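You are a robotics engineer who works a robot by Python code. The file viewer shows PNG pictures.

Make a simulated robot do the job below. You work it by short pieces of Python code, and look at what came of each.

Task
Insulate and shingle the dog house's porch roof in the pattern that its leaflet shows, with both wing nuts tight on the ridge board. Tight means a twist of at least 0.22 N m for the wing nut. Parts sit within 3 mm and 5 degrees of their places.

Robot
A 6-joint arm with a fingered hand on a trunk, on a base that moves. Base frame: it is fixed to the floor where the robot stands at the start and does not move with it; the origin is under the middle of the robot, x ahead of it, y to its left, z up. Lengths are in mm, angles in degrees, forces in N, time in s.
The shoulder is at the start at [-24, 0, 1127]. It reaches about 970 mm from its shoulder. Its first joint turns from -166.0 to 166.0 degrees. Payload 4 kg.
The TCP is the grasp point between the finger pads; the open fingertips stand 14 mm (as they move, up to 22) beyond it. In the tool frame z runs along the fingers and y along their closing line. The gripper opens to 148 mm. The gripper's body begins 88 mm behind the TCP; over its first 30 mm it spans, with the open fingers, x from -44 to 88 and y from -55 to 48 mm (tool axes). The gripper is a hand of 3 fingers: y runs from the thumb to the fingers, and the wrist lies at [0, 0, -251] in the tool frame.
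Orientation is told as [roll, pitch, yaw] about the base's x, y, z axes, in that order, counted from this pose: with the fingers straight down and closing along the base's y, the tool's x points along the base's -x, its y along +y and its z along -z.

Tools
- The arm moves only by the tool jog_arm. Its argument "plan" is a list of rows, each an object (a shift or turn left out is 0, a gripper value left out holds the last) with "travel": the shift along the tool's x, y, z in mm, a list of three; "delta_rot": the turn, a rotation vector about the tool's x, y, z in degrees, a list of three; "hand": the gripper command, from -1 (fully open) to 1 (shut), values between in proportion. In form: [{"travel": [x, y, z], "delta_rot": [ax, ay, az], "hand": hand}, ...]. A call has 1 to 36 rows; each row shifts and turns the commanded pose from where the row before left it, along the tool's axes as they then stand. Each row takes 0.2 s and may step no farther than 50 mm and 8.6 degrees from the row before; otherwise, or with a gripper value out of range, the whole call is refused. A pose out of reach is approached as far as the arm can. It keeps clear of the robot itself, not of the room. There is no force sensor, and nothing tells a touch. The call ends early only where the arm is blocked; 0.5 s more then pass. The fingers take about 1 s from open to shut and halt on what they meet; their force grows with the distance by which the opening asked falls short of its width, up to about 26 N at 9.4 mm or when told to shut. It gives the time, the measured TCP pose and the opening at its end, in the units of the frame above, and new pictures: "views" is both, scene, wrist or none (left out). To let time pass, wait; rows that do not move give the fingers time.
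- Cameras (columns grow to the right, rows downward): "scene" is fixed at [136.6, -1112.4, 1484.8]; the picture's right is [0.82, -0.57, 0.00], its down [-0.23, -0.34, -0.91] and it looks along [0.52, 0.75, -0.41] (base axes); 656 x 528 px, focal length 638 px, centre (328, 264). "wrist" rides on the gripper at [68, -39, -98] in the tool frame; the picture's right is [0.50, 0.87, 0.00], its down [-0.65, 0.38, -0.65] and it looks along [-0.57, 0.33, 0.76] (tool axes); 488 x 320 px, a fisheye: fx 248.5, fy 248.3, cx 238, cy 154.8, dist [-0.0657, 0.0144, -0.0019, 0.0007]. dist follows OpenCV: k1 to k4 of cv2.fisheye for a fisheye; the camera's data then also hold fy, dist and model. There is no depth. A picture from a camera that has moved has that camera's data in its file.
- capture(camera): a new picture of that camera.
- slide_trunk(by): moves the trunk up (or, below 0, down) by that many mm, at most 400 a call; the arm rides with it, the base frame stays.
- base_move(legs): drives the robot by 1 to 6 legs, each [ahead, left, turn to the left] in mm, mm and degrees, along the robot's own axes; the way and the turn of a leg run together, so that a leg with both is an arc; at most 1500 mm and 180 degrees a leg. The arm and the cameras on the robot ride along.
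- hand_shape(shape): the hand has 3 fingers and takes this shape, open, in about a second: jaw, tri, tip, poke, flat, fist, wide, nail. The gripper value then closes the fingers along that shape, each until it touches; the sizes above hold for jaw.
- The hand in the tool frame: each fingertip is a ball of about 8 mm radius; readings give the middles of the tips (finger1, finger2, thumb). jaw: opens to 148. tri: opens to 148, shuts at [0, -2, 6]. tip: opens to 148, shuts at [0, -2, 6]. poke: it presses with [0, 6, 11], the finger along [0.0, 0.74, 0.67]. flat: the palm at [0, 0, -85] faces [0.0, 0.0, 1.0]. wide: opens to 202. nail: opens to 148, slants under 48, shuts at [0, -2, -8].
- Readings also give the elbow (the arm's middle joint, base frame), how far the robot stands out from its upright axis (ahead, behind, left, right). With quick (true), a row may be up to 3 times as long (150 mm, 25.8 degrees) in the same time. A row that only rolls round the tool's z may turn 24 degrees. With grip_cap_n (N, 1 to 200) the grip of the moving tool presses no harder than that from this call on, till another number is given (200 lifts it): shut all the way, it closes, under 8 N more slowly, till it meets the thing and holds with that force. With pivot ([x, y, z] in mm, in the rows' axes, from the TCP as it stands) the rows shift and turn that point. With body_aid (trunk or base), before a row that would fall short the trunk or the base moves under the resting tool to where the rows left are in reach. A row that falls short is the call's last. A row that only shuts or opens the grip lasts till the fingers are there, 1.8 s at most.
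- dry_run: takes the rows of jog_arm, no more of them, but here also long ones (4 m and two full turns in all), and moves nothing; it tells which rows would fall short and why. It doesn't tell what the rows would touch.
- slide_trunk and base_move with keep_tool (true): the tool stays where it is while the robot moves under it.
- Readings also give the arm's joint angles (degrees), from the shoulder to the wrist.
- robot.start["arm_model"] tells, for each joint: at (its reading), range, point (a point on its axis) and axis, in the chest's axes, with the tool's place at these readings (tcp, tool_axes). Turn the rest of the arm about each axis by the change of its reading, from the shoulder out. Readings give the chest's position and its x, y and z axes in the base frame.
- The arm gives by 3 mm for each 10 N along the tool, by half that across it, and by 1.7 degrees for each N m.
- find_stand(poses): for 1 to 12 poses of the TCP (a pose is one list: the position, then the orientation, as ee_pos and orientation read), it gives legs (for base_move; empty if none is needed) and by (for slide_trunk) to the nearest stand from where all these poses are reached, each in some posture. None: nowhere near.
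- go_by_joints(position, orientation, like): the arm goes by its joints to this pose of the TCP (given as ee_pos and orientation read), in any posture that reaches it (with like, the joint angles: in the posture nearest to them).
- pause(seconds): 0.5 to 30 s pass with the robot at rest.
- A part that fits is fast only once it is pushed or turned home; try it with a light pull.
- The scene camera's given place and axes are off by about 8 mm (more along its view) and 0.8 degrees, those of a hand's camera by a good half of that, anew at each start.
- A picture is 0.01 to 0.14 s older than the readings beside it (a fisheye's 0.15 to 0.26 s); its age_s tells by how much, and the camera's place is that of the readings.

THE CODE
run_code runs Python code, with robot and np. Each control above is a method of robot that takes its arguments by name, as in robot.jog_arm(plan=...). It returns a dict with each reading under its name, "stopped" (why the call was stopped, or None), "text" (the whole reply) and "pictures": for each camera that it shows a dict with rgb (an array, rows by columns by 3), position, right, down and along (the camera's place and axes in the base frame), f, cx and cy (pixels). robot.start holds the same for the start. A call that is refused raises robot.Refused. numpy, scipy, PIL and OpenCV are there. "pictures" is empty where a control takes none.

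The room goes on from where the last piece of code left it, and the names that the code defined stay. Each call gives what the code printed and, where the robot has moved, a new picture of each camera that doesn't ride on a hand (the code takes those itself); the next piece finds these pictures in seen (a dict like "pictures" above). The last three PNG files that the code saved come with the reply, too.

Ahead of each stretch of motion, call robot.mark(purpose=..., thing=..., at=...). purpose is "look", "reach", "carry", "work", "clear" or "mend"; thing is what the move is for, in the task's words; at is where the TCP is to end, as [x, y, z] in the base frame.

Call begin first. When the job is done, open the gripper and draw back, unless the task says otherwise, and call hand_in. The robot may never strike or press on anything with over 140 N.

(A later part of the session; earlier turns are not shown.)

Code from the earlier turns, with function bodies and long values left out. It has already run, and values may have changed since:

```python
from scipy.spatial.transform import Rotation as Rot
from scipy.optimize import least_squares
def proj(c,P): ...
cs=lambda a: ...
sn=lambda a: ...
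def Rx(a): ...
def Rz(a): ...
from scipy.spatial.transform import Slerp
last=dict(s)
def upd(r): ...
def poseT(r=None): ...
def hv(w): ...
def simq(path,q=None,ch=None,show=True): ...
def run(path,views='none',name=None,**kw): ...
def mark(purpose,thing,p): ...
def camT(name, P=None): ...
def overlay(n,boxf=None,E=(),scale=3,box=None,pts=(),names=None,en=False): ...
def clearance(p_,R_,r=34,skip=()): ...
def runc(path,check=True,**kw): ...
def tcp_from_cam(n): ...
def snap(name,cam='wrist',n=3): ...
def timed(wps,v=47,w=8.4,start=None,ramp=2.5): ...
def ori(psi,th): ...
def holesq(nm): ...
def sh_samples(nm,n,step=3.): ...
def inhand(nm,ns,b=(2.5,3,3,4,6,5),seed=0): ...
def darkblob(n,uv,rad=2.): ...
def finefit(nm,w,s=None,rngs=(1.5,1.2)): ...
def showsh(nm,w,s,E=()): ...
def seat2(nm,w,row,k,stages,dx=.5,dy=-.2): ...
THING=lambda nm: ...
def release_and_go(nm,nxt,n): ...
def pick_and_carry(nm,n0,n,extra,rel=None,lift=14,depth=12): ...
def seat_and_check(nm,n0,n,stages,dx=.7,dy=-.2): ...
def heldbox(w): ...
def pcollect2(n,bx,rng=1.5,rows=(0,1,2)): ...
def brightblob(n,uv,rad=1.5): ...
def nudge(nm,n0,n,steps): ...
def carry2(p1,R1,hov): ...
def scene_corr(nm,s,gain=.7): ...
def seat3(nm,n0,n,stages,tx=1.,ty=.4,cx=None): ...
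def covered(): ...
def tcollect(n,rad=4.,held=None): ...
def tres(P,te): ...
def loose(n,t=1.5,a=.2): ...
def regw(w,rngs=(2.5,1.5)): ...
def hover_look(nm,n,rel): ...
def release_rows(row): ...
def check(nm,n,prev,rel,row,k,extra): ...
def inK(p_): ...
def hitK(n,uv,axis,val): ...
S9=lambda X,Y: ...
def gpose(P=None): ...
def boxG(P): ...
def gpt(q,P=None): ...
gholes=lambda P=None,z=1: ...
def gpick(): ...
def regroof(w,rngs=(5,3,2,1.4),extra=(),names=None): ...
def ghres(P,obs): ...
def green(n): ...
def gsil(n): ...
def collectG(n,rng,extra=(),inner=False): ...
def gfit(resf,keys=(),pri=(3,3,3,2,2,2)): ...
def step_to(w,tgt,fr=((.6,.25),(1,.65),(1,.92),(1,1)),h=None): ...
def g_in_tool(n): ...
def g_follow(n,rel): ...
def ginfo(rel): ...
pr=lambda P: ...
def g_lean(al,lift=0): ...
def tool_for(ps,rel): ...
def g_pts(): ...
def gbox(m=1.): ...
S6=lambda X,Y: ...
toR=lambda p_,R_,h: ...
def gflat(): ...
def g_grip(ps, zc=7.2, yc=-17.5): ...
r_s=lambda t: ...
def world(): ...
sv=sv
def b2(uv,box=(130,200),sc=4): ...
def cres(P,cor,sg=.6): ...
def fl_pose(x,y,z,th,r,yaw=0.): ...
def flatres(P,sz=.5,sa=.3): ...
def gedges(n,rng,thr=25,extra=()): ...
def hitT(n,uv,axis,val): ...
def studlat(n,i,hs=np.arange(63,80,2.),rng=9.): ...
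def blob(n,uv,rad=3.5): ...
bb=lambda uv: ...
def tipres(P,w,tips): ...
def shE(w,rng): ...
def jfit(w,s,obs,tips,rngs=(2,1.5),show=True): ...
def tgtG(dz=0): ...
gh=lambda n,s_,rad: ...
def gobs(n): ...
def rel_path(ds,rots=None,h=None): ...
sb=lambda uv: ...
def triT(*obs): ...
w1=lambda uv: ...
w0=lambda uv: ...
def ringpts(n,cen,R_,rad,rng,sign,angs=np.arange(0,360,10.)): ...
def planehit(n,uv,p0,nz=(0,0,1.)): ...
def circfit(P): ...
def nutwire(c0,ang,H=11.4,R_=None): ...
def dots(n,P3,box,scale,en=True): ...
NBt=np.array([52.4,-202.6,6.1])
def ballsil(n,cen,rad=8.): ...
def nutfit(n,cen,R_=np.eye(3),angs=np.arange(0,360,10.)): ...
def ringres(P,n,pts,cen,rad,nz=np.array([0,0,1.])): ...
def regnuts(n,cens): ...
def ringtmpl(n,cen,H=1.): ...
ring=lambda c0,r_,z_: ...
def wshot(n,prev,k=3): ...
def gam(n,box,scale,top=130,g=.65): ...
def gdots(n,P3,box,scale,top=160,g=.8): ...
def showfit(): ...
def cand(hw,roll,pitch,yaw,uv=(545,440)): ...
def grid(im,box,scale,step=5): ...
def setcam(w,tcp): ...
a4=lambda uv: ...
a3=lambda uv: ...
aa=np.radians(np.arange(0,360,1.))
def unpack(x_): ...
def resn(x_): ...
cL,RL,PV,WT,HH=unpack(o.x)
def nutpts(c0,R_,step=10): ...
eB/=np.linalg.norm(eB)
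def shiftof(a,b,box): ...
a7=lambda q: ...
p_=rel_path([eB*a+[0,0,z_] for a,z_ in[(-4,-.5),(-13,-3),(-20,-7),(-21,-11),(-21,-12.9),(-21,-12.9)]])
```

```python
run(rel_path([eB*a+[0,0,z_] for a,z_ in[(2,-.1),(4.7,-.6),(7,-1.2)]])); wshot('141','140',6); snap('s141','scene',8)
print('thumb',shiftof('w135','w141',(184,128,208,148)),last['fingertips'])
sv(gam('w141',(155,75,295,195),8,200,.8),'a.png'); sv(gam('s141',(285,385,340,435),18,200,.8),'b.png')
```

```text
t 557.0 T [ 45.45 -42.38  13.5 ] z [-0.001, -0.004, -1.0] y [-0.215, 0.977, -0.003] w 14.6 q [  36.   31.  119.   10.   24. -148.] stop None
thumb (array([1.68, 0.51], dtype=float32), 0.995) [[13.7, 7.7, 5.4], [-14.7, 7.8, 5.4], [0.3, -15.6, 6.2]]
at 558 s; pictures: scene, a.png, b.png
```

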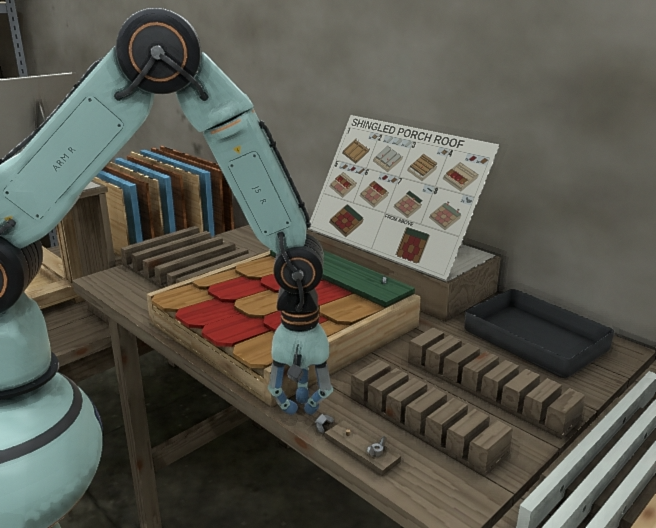

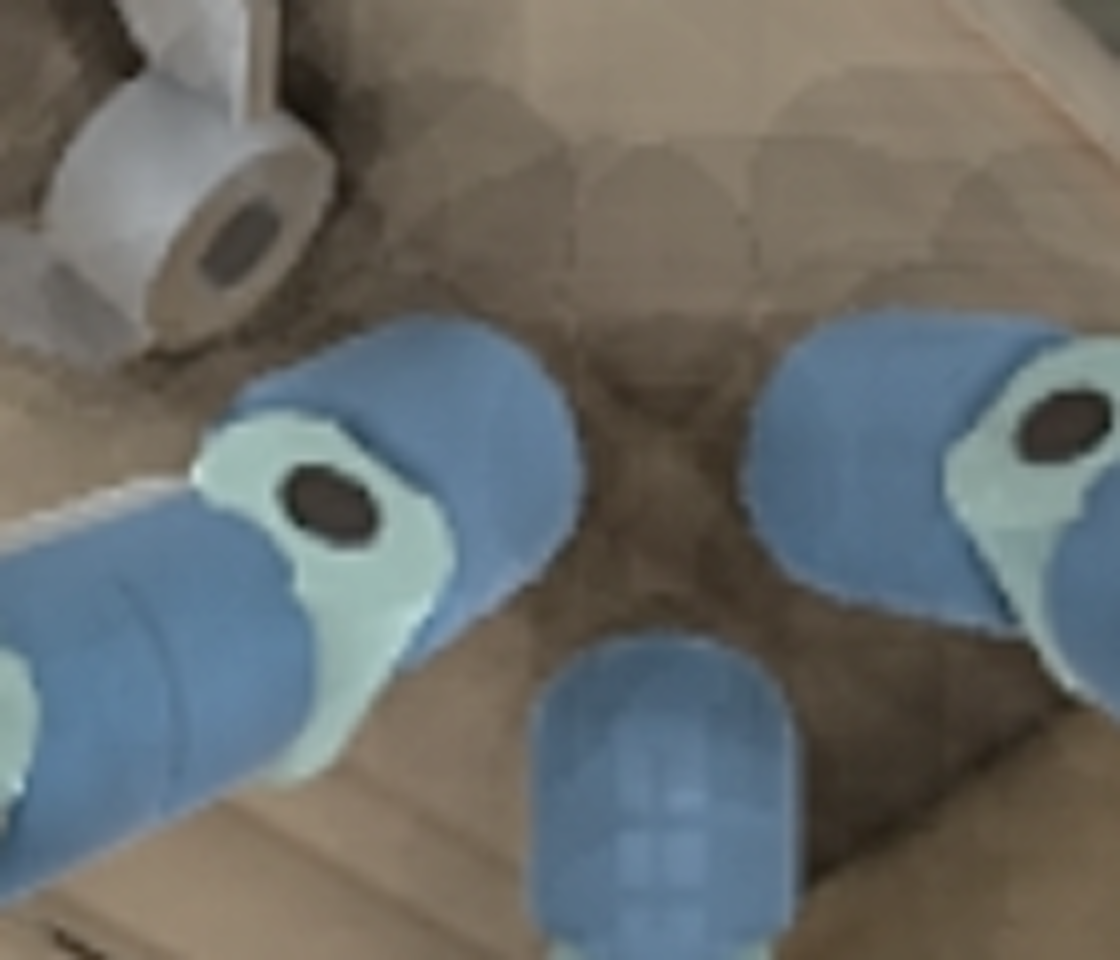

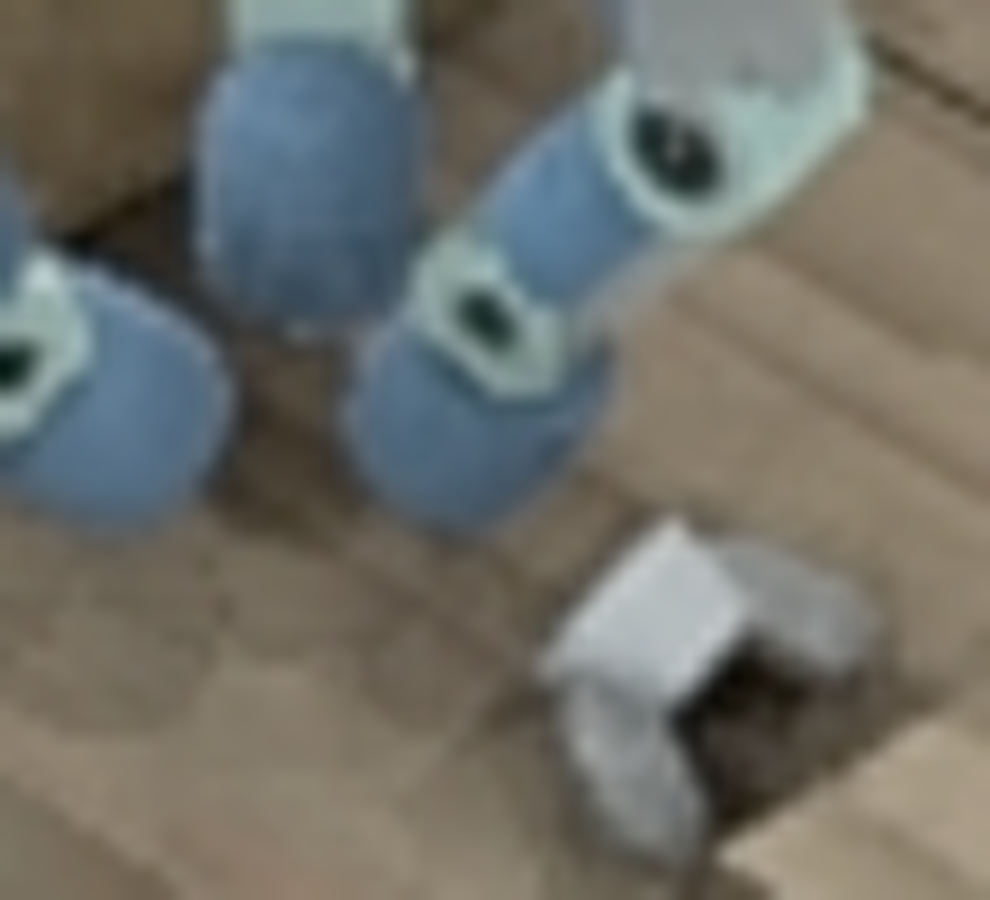

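```python
sv(np.hstack([gam('w140',(164,84,226,134),9,200,.8),gam('w141',(140,58,204,126),7,200,.8)[:450]]),'a.png')
sv(gam('w140',(164,84,226,134),17,180,.8),'b.png'); sv(gam('w141',(135,55,205,127),14,200,.8),'c.png')
for w in('w135','w136','w137','w139','w140','w141'):
    cen,fi,fo=nutfit(w,NBt); print(w,cen.round(2),fo[2].round(2),tcp_from_cam(w)[0].round(2),(tcp_from_cam(w)[0]-cen+NBt).round(2))
```

```text
w135 [  51.77 -204.08    6.1 ] 9.12 [ 45.89 -58.46  23.46] [ 46.52 -56.98  23.46]
w136 [  52.32 -206.21    6.1 ] 9.2 [ 46.04 -59.96  20.3 ] [ 46.12 -56.35  20.3 ]
w137 [  52.56 -204.24    6.1 ] 9.18 [ 45.9  -58.    19.29] [ 45.74 -56.35  19.29]
w139 [  53.16 -204.07    6.1 ] 9.17 [ 46.18 -57.61  18.67] [ 45.42 -56.14  18.67]
w140 [  53.03 -204.91    6.1 ] 9.17 [ 43.85 -49.91  18.41] [ 43.22 -47.61  18.41]
w141 [  53.87 -205.46    6.1 ] 9.29 [ 43.34 -44.11  16.91] [ 41.87 -41.26  16.91]
at 558 s; pictures: a.png, b.png, c.png
```

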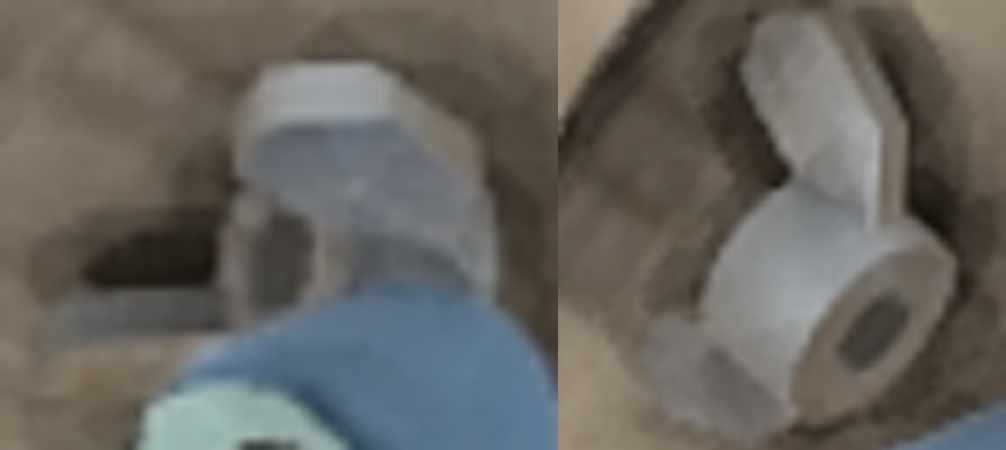

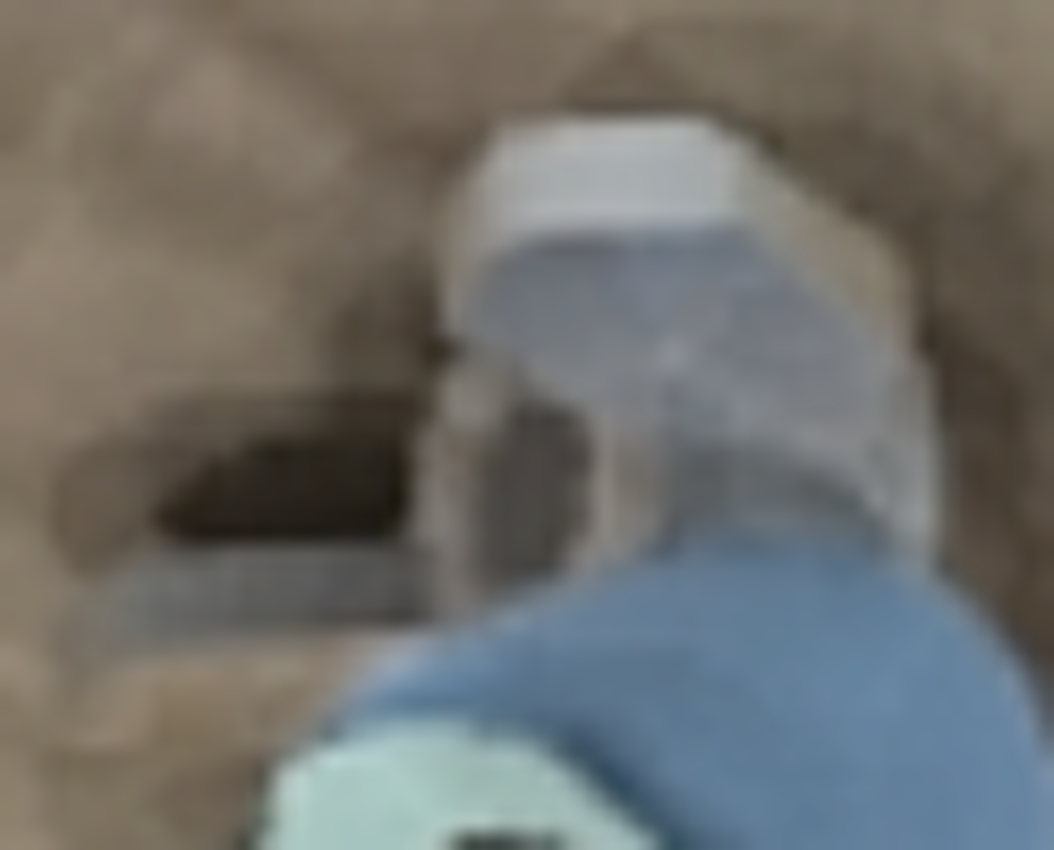

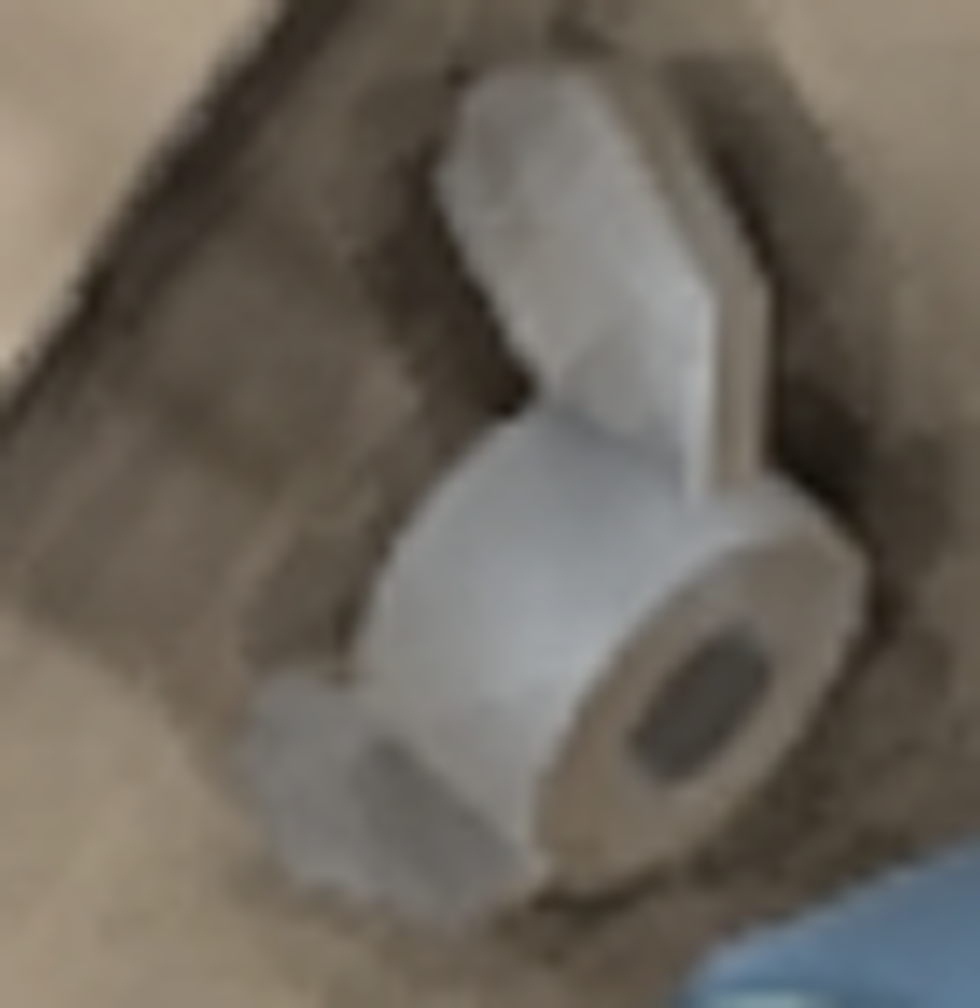

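```python
setcam('w140',[43.6,-48.3,18.0]); setcam('w141',[42.2,-41.6,16.8]); setcam('w139',[45.3,-56.2,18.5])
def fitnut(c0,R0_,VO,RO=(),PO=(),low=-15.4,sl=.7):
    def up(x_): return c0+x_[:3],Rot.from_rotvec(np.radians(x_[3:])).as_matrix()@R0_
    def f(x_):
        c_,R_=up(x_); r=[]
        for n,s_,f_,k,uv_ in VO: r+=list((proj(camT(n),c_+R_@[s_*PV[k,0],f_*WT/2,PV[k,1]])[0]-uv_)/.6)
        for n,z_,uv_ in RO: r.append(np.linalg.norm(proj(camT(n),c_+np.c_[9.2*np.cos(aa),9.2*np.sin(aa),np.full(360,z_*HH)]@R_.T)-uv_,axis=1).min()/.4)
        for n,q,uv_ in PO: r+=list((proj(camT(n),c_+R_@q)[0]-uv_)/.4)
        return np.r_[r,((c_[2]-max(0,-R_[2,2]*0)+min(0,-R_[2,2]*HH)-9.2*np.hypot(R_[2,0],R_[2,1]))-low)/sl if low is not None else 0]
    o=least_squares(f,np.zeros(6),loss='soft_l1'); c_,R_=up(o.x)
    print('c',c_.round(1),'axis',R_[:,2].round(2),'elev',np.degrees(np.arcsin(R_[2,2])).round(1),'wing dir',R_[:,0].round(2),'rms',o.fun.std().round(2),'lowest',nutpts(c_,R_)[:,2].min().round(1)); return c_,R_
a0=lambda q:b2(q,(164,84),17); a1=lambda q:b2(q,(135,55),14)
c40,R40=fitnut(cL+[0,5,4],Rx(-25)@RL,[('w140',-1,1,1,a0((465,320))),('w140',-1,1,2,a0((490,245))),('w140',-1,1,3,a0((745,222))),('w140',-1,-1,2,a0((500,128))),('w140',-1,-1,3,a0((715,118))),('w140',-1,-1,4,a0((905,255))),('w140',1,-1,1,a0((150,548)))],[('w140',-1,a0((938,500))),('w140',0,a0((418,480))),('w140',0,a0((665,480)))],[('w140',[0,0,0],a0((535,495)))])
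c41,R41=fitnut(np.array([50,-88,-7.]),Rz(10)@Rx(123),[('w141',-1,1,1,a1((440,180))),('w141',-1,1,2,a1((468,85))),('w141',-1,1,3,a1((585,68))),('w141',-1,1,4,a1((715,292))),('w141',-1,1,5,a1((702,500))),('w141',-1,-1,4,a1((770,290))),('w141',1,1,1,a1((275,682))),('w141',1,1,3,a1((300,880))),('w141',1,1,4,a1((455,920)))],[('w141',-1,a1(q)) for q in[(868,580),(800,518),(650,620),(560,750),(535,850),(800,740)]]+[('w141',0,a1(q)) for q in[(450,470),(380,580)]],[('w141',[0,0,-HH],a1((700,708)))])
sv(np.hstack([gdots('w140',nutpts(c40,R40),(160,74,226,144),8,200),gdots('w141',nutpts(c41,R41),(135,55,205,125),8,200)]),'a.png')
sv(np.hstack([gdots('s140',nutpts(c40,R40),(302,402,338,436),15,200),gdots('s141',nutpts(c41,R41),(306,406,342,440),15,200)]),'b.png')
pc,Rc=tcp_from_cam('w140'); tb=pc+Rc@[0,-15.5,6]; print('thumb in nut',((tb-c40)@R40).round(1),'thumb',tb.round(1))
ax=R40[:,2]; dn_=np.array([0,0,-1.])+ax*ax[2]; dn_/=np.linalg.norm(dn_); print('pivot',(c40-ax*HH+9.2*dn_).round(1))
```

```text
c [ 50.4 -76.4  -2.7] axis [ 0.22 -0.9   0.39] elev 22.8 wing dir [ 0.91  0.05 -0.4 ] rms 1.43 lowest -15.7
c [ 50.1 -87.   -8.4] axis [ 0.2  -0.82 -0.54] elev -32.7 wing dir [ 0.96  0.28 -0.06] rms 1.04 lowest -16.4
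thumb in nut [-8.6 16.6 -6.6] thumb [ 46.8 -63.5  12. ]
pivot [ 48.6 -69.3 -15.7]
at 558 s; pictures: a.png, b.png
```

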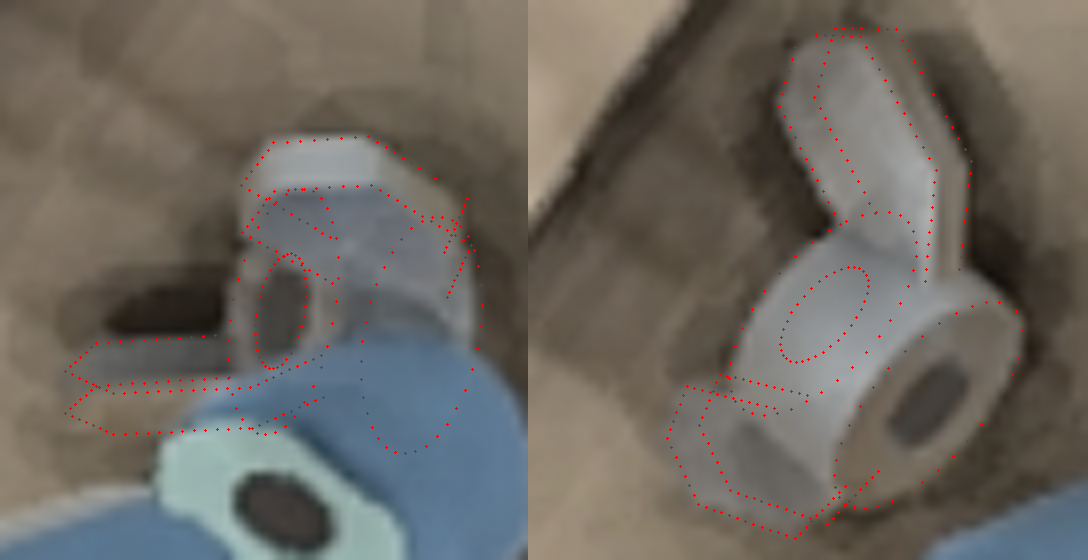

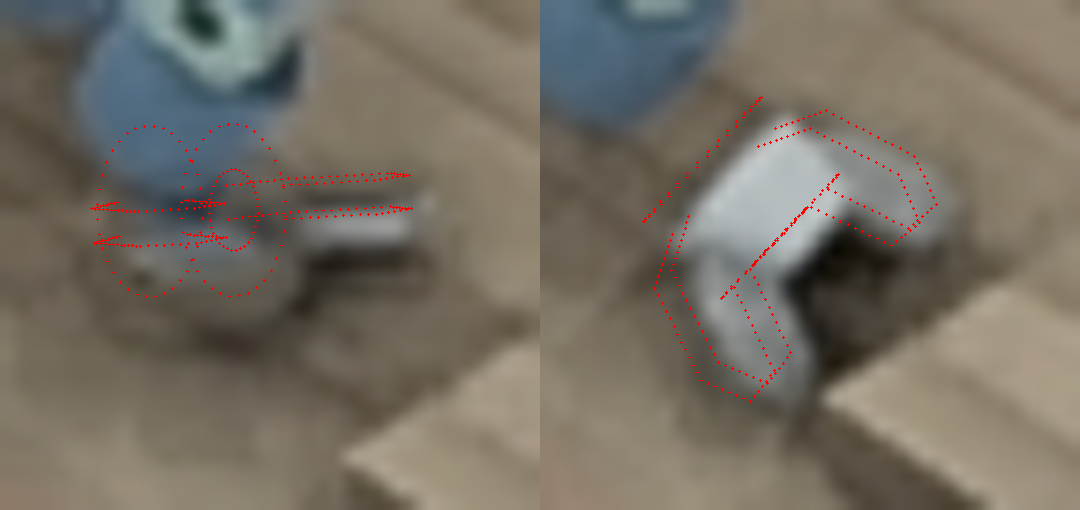

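```python
setcam('w141',[42.6,-42.6,15.2])
VO41=[('w141',-1,1,1,a1((440,180))),('w141',-1,1,2,a1((468,85))),('w141',-1,1,3,a1((585,68))),('w141',-1,1,4,a1((715,292))),('w141',-1,1,5,a1((702,500))),('w141',-1,-1,4,a1((770,290))),('w141',1,1,1,a1((275,682))),('w141',1,1,3,a1((300,880))),('w141',1,1,4,a1((455,920)))]
RO41=[('w141',-1,a1(q)) for q in[(868,580),(800,518),(650,620),(560,750),(535,850),(800,740)]]+[('w141',0,a1(q)) for q in[(450,470),(380,580)]]; PO41=[('w141',[0,0,-HH],a1((700,708)))]
c41,R41=fitnut(c41,R41,VO41,RO41,PO41)
def corner(c_,R_):
    ax=R_[:,2]; up_=np.array([0,0,1.])-ax*ax[2]; up_/=np.linalg.norm(up_); e=-ax*[1,1,0]; return c_-ax*HH+9.2*up_,e/np.linalg.norm(e)
K,eB=corner(c41,R41); print(K,eB)
rT=30.; psi=np.degrees(np.arctan2(eB[1],eB[0]))-240; Rtip=ori(psi,90); print(psi,Rtip@[cs(30),sn(30),0])
tcpT=K*[1,1,0]-eB*(rT+2)+[0,0,21.5+6]; print(tcpT)
for d_ in(0,15,32): print(d_,clearance(tcpT+eB*d_+[0,0,-12],Rtip,rT,skip=('table',)))
pc,Rc=tcp_from_cam('w141'); pa,Ra=poseT(); d=tcpT-pc; Rg=Rtip@Rc.T@Ra; sl=Slerp([0,1],Rot.from_matrix([Ra,Rg]))
wps=[(pa+d*[.06,.06,0]+[0,0,13],sl(.1).as_matrix(),hv(20)),(pa+d*[.6,.6,0]+[0,0,19],sl(.55).as_matrix(),hv(36)),(pa+d*[.97,.97,0]+[0,0,16],sl(.95).as_matrix(),hv(44)),(pa+d,Rg,hv(44))]
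p_=timed(wps,v=30,ramp=1.5)
for a in p_: print((a[0]+pc-pa).round(1),round(a[2],2),clearance(a[0]+pc-pa,a[1],8+37*(1-a[2]),skip=('table',)))
simq(p_);
```

```text
c [ 50.2 -88.   -9.4] axis [ 0.2  -0.82 -0.54] elev -32.7 wing dir [ 0.96  0.28 -0.06] rms 1.18 lowest -17.5
[ 49.05 -83.25   4.71] [-0.24  0.97  0.  ]
-136.29523026262711 [-0.24  0.97 -0.  ]
[  56.63 -114.34   27.5 ]
0 (25.0, 'srack0', 19)
15 (28.1, 'srack0', 19)
32 (28.8, 'sideR', 4)
[ 42.6 -42.6  15.2] 0.78 (6.4, 'sideR', 18)
[ 42.9 -44.4  22.7] 0.76 (12.4, 'sideR', 18)
[ 44.4 -51.9  30.2] 0.69 (26.9, 'sideR', 19)
[ 46.6 -63.2  32.6] 0.63 (40.1, 'sideR', 5)
[ 49.1 -75.8  33.9] 0.57 (43.2, 'srack0', 20)
[ 51.2 -86.7  34.2] 0.51 (39.3, 'srack0', 21)
[ 53.1 -96.3  33.9] 0.47 (36.2, 'srack0', 21)
[  54.8 -105.    32.9] 0.44 (33.7, 'srack0', 21)
[  56.2 -112.3   31.1] 0.41 (31.7, 'srack0', 21)
[  56.6 -114.3   27.5] 0.41 (30.3, 'srack0', 21)
rows 9 err 0.2 margin 24 max dq [1. 1. 2. 0. 2. 7.] end [ 42.  35. 108.   9.  32. -94.]
at 558 s; pictures: none, as the robot has not moved
```

```python
mark('mend','wing nut',tcpT); runc(p_); upd(robot.pause(seconds=.5)); print(last['fingertips']); wshot('142','141',8); snap('s142','scene',10); setcam('w142',tcpT)
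P3=nutpts(c41,R41); uvn=proj(camT('w142'),c41)[0].round().astype(int); print(uvn)
bx=(uvn[0]-40,uvn[1]-40,uvn[0]+40,uvn[1]+40); print(bx)
sv(gdots('w142',P3,bx,12,200),'a.png'); sv(gam('s142',(295,385,360,440),16,200,.8),'b.png'); sv(overlay('w142',None,scale=2,pts=[NBt,K]),'c.png')
```

```text
rows 9 err 0.2 margin 24 max dq [1. 1. 2. 0. 2. 7.] end [ 42.  35. 108.   9.  32. -94.]
t 559.8 T [  59.35 -114.99   26.9 ] z [0.002, -0.0, -1.0] y [0.714, 0.7, 0.002] w 42.0 q [ 42.  35. 108.  10.  32. -94.] stop None
[[24.7, 15.1, 6.4], [-25.9, 14.9, 6.2], [0.6, -30.2, 5.7]]
[275 100]
(np.int64(235), np.int64(60), np.int64(315), np.int64(140))
at 561 s; pictures: scene, a.png, b.png, c.png
```

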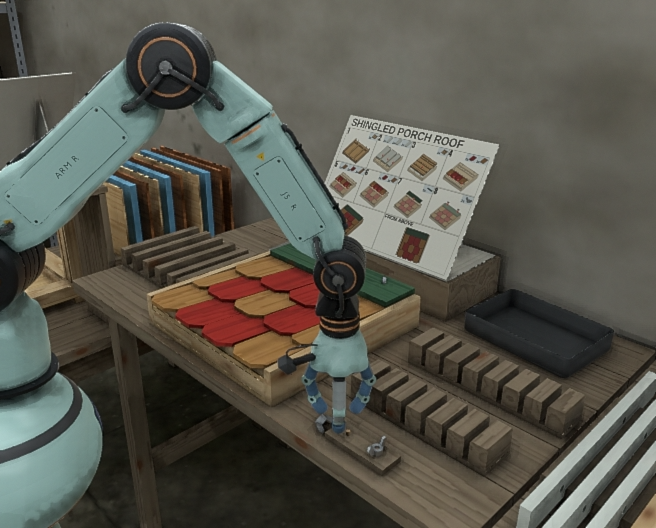

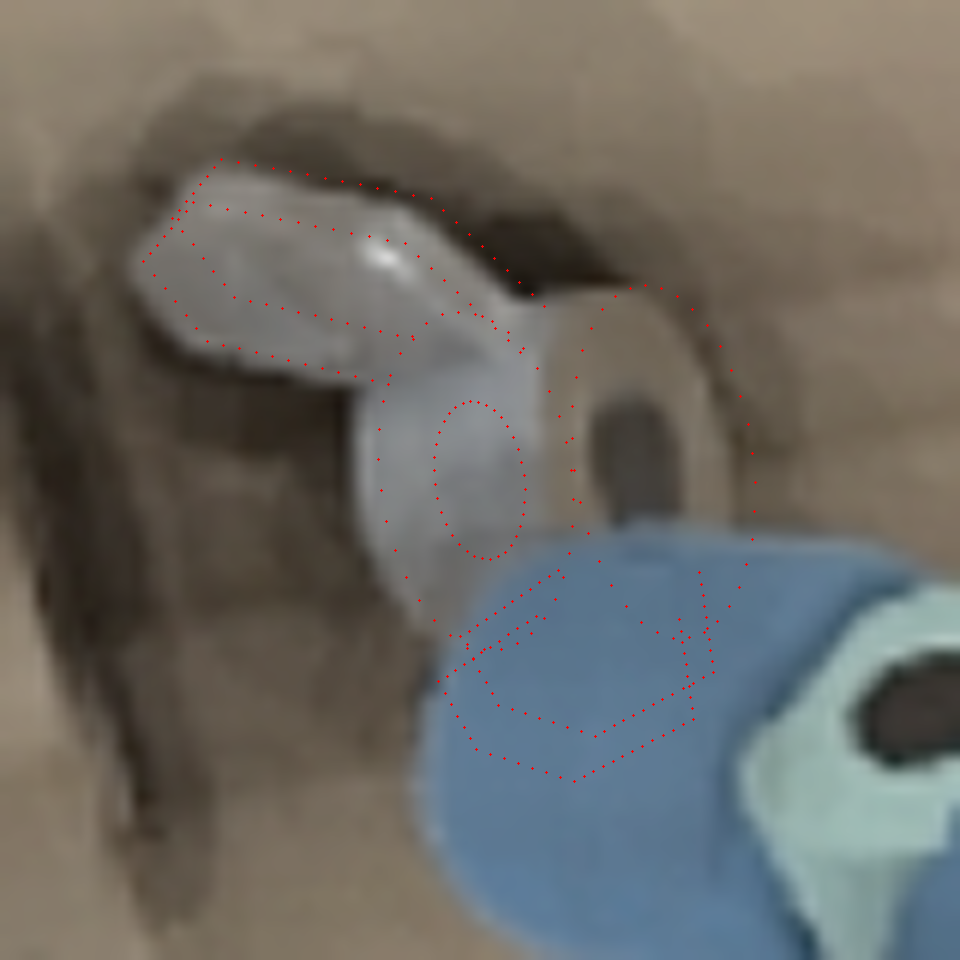

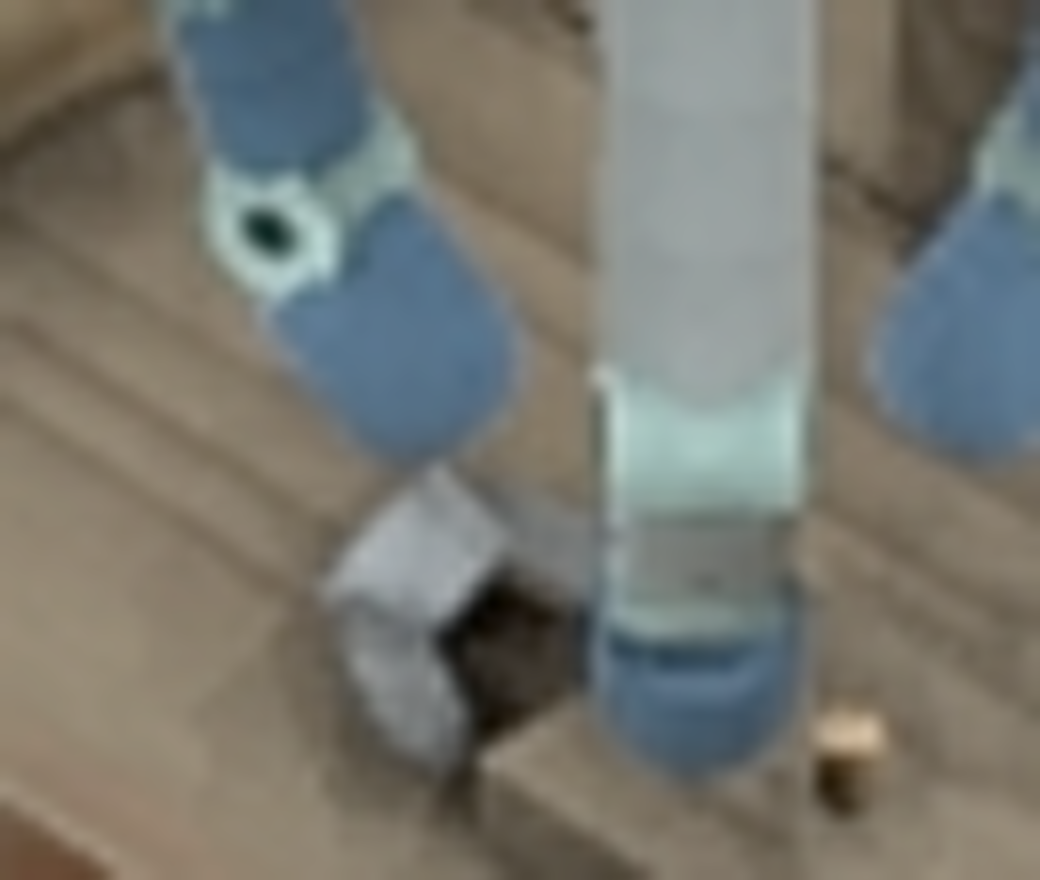

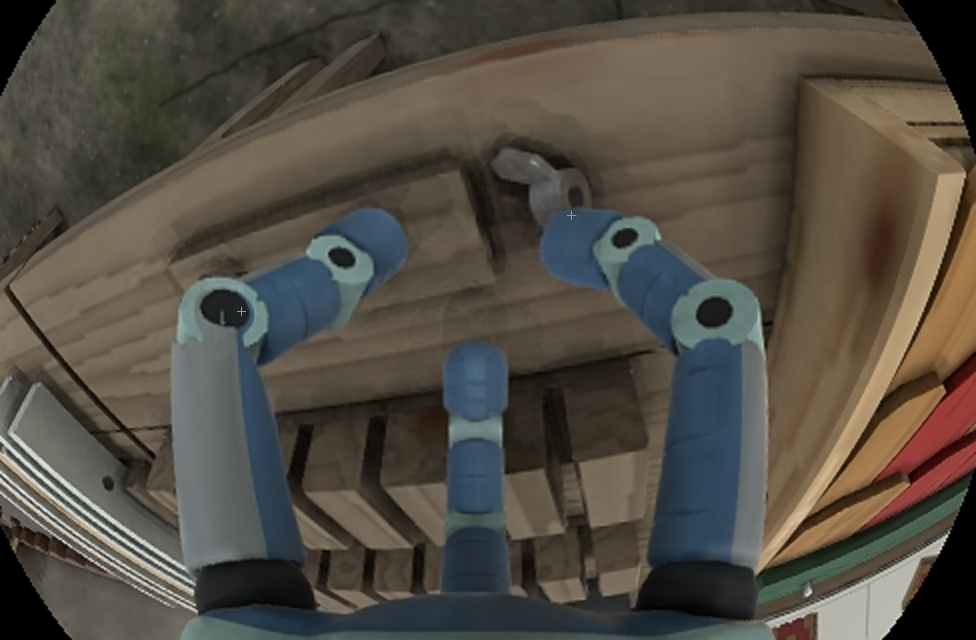

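```python
run(rel_path([eB*a+[0,0,z_] for a,z_ in[(-1.3,-2.5),(-1.5,-5),(-1.5,-6)]])); wshot('143','142',8); snap('s143','scene',8)
F1=(300,108,326,130)
print('f1',shiftof('w142','w143',F1),'thumb',shiftof('w142','w143',(158,118,182,140)),'nut in scene',shiftof('s142','s143',(313,420,330,435)))
sv(gam('w143',(235,60,315,140),12,200,.8),'a.png'); sv(gam('s143',(295,385,360,440),16,200,.8),'b.png')
```

```text
t 561.5 T [  57.99 -114.65   20.9 ] z [-0.0, -0.002, -1.0] y [0.713, 0.701, -0.002] w 42.0 q [ 42.  36. 108.  10.  31. -95.] stop None
f1 (array([0.02, 0.01], dtype=float32), 1.0) thumb (array([-0.01, -0.03], dtype=float32), 1.0) nut in scene (array([0.04, 0.11], dtype=float32), 0.993)
at 562 s; pictures: scene, a.png, b.png
```

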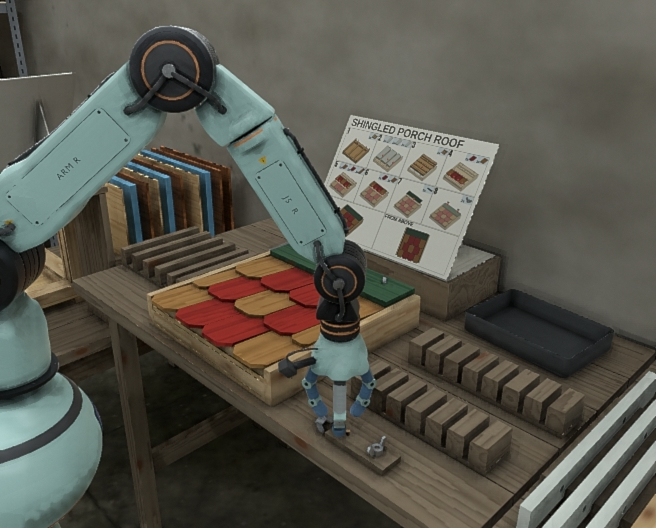

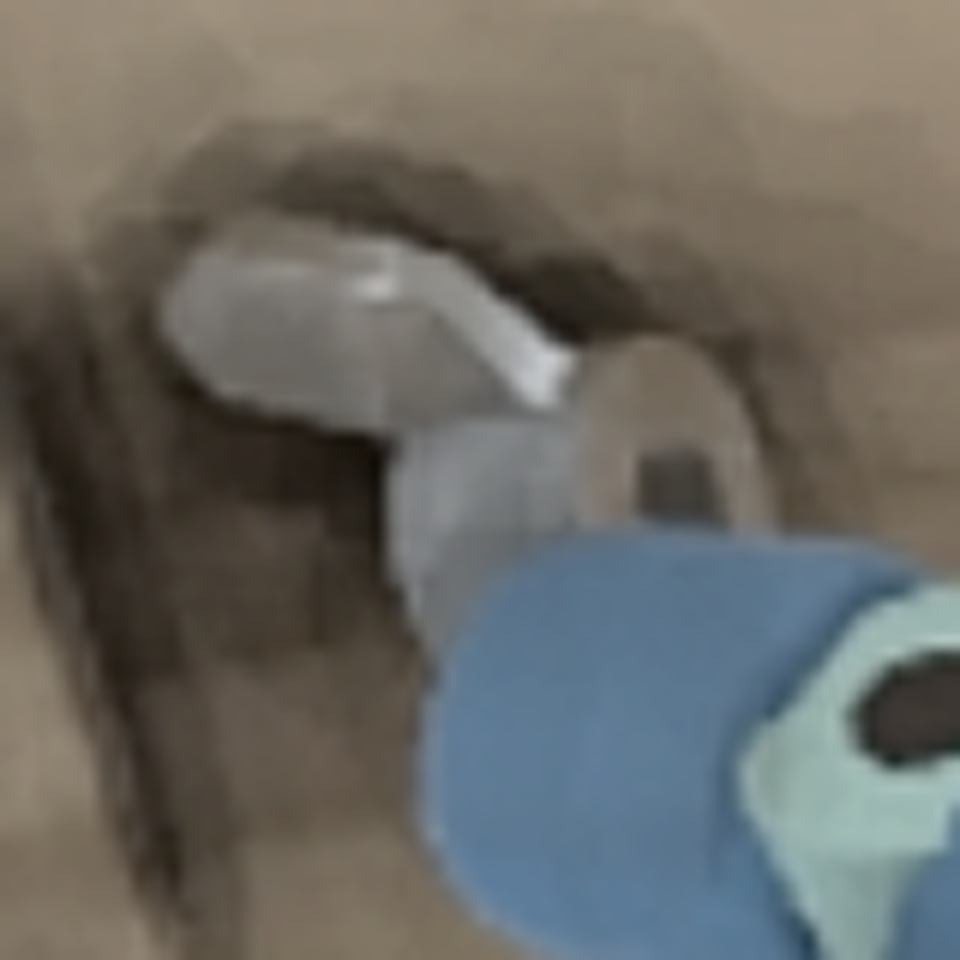

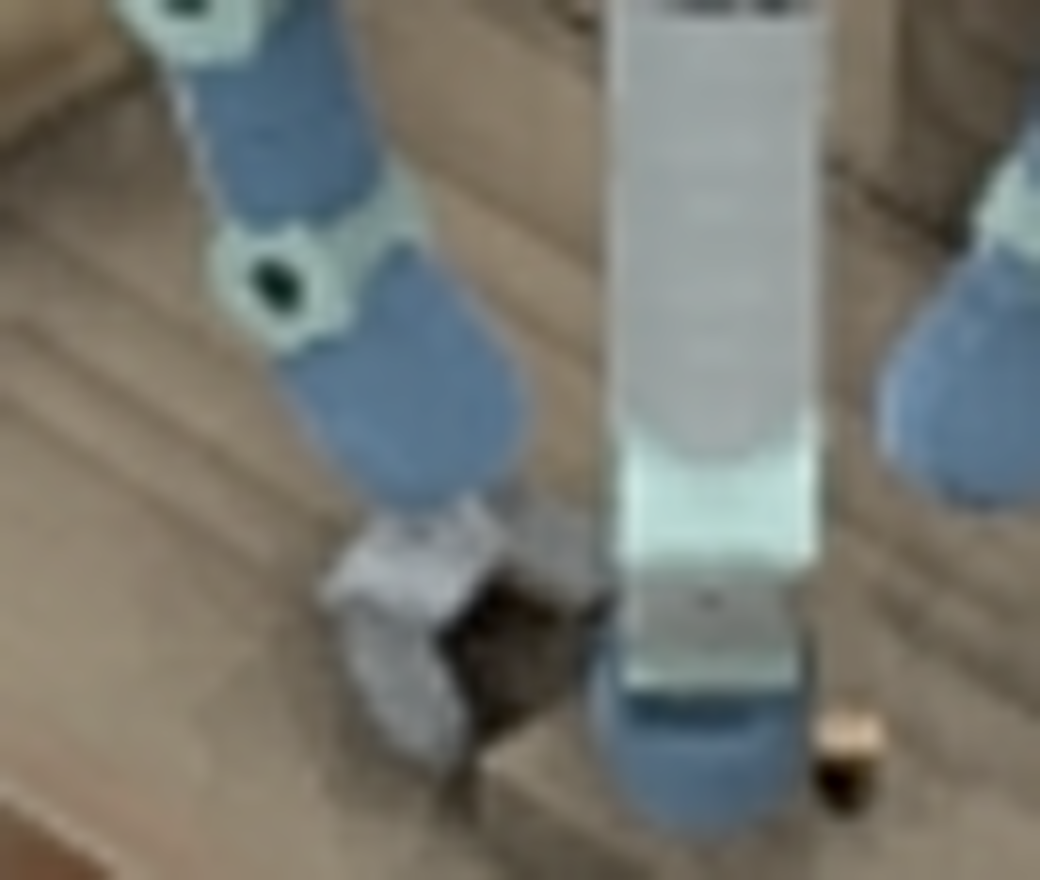

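```python
run(rel_path([(0,0,-1.3)])); wshot('144','143',8); snap('s144','scene',8)
print('f1',shiftof('w142','w144',F1),'thumb',shiftof('w142','w144',(158,118,182,140)),'nut in scene',shiftof('s142','s144',(313,420,330,435)))
sv(gam('w144',(235,60,315,140),12,200,.8),'a.png')
```

```text
t 562.6 T [  59.42 -114.6    18.8 ] z [-0.0, -0.002, -1.0] y [0.713, 0.701, -0.002] w 42.2 q [ 42.  36. 108.  10.  31. -95.] stop None
f1 (array([ 1.5 , -0.04], dtype=float32), 0.991) thumb (array([0.04, 0.02], dtype=float32), 0.999) nut in scene (array([-0.56,  0.15], dtype=float32), 0.968)
at 563 s; pictures: scene, a.png
```

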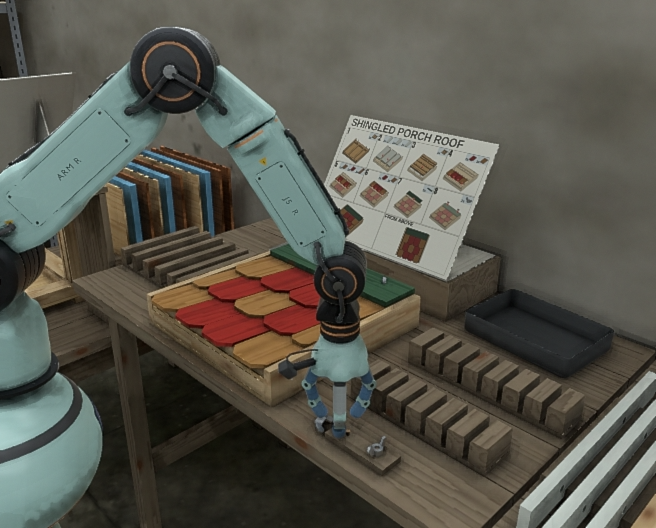

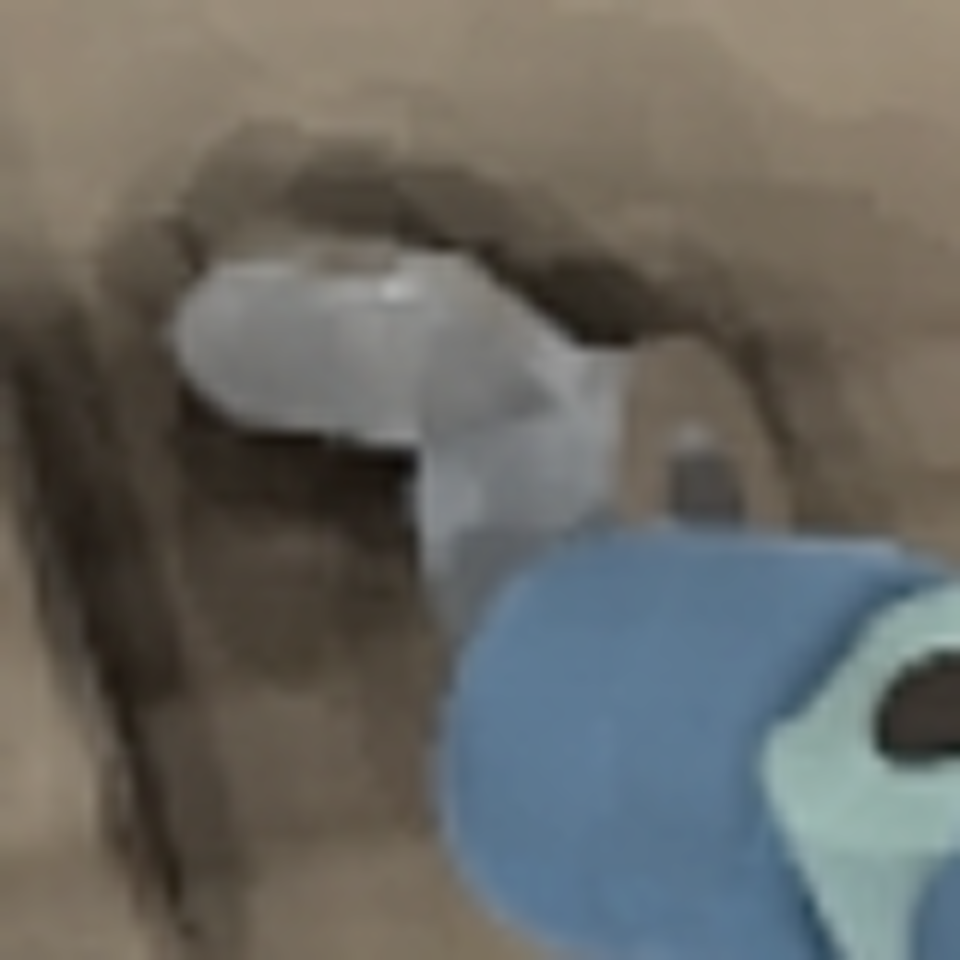

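```python
run(rel_path([eB*a+[0,0,z_] for a,z_ in[(1.5,-.1),(4,-.5),(7,-.8),(10,-1.0)]])); upd(robot.pause(seconds=.5)); wshot('145','144',8); snap('s145','scene',8)
print('f1',shiftof('w142','w145',F1))
sv(gam('w145',(225,60,305,140),12,200,.8),'a.png'); sv(gam('s145',(290,385,355,440),16,200,.8),'b.png')
```

```text
t 564.6 T [  56.28 -105.92   18.8 ] z [0.001, -0.001, -1.0] y [0.713, 0.701, 0.0] w 43.1 q [ 42.  35. 109.  10.  30. -94.] stop None
f1 (array([ 3.27, -0.47], dtype=float32), 0.933)
at 566 s; pictures: scene, a.png, b.png
```

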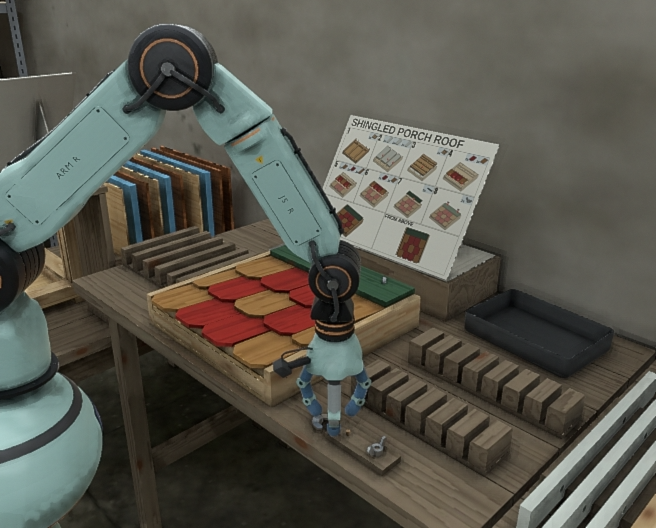

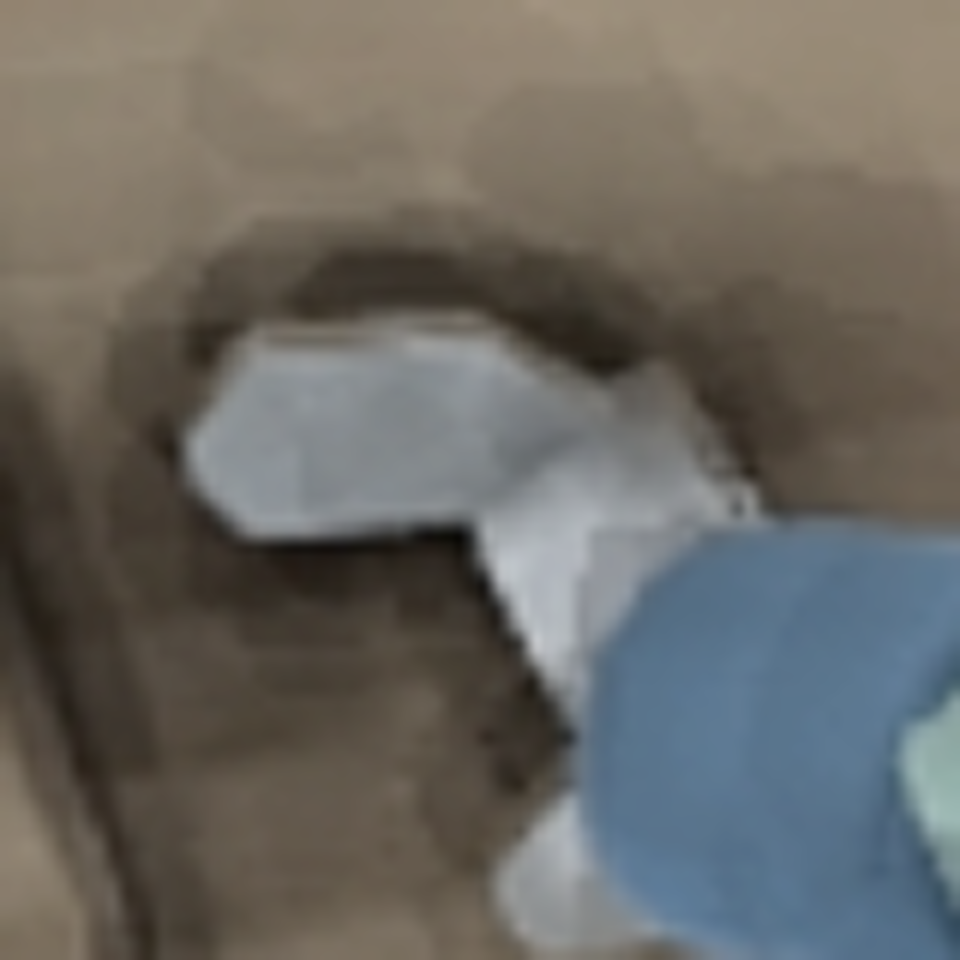

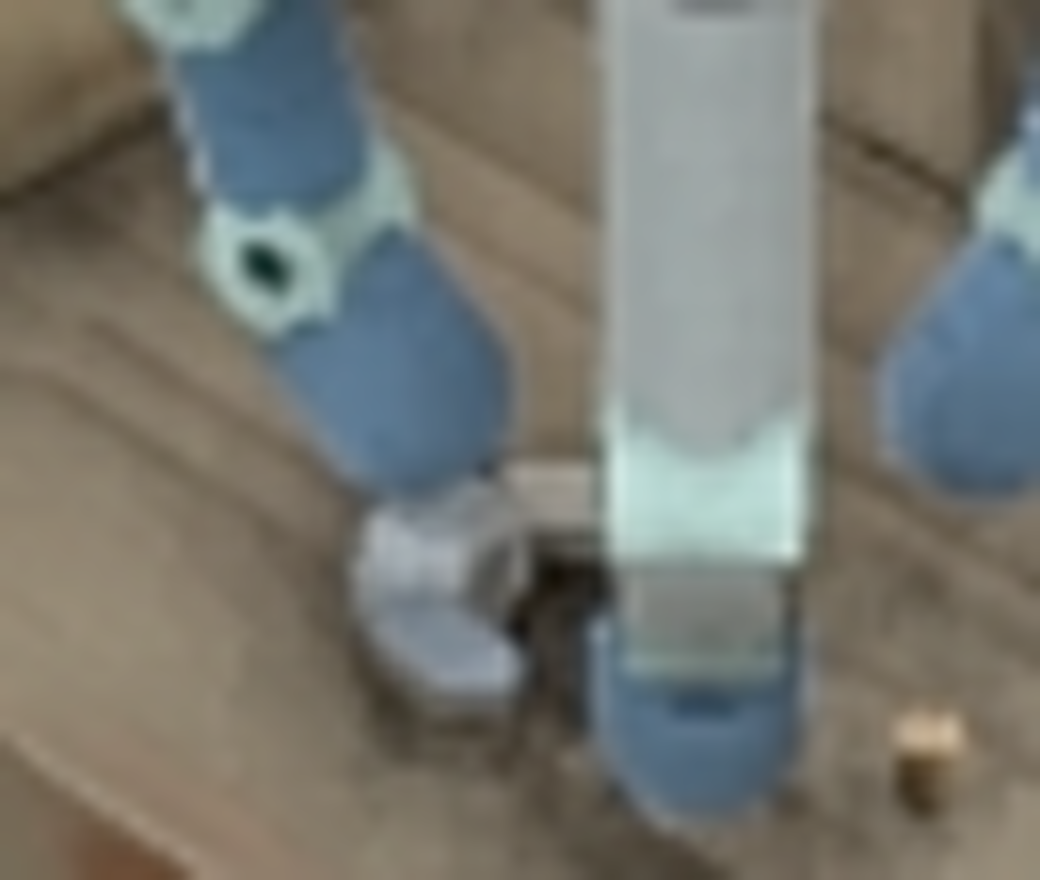

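```python
tcp145=tcpT+eB*(10-1.5)+[0,0,-6-1.3-1.0]; setcam('w145',tcp145); print(tcp145)
a5=lambda q:b2(q,(225,60),12)
VO=[('w145',-1,1,0,a5((475,520))),('w145',-1,1,1,a5((245,540))),('w145',-1,1,2,a5((185,455))),('w145',-1,1,3,a5((250,335))),('w145',-1,1,4,a5((500,332))),('w145',1,1,1,a5((565,795))),('w145',1,1,2,a5((497,880))),('w145',1,1,3,a5((545,955)))]
RO=[('w145',0,a5(q)) for q in[(520,620),(565,700)]]+[('w145',-1,a5(q)) for q in[(670,368),(750,500)]]
c45,R45=fitnut(np.array([49,-84,-6.]),Rz(0)@Rx(90),VO,RO,low=-17,sl=.5)
K,eN=corner(c45,R45); pc,Rc=tcp_from_cam('w145'); f1=pc+Rc@[31.6*cs(30),31.6*sn(30),6]; print('corner',K,eN,'finger',f1,'in nut',(f1-c45)@R45,'rel corner along/lateral/up',(f1-K)@eN,(f1-K)@np.cross([0,0,1],eN),(f1-K)[2])
sv(gdots('w145',nutpts(c45,R45),(225,60,305,150),11,200),'a.png'); sv(gdots('s145',np.r_[nutpts(c45,R45),ballsil('s145',f1)],(300,400,340,440),22,200),'b.png')
```

```text
[  54.62 -106.08   19.2 ]
c [ 47.  -84.9  -7.4] axis [ 0.23 -0.97  0.03] elev 1.7 wing dir [ 0.94  0.22 -0.27] rms 4.53 lowest -16.9
corner [ 44.2  -73.18   1.43] [-0.23  0.97 -0.  ] finger [ 46.94 -75.41  13.26] in nut [-3.61 20.74 -8.61] rel corner along/lateral/up -2.8086759274237556 -2.1361234128586943 11.828360963960662
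at 566 s; pictures: a.png, b.png
```

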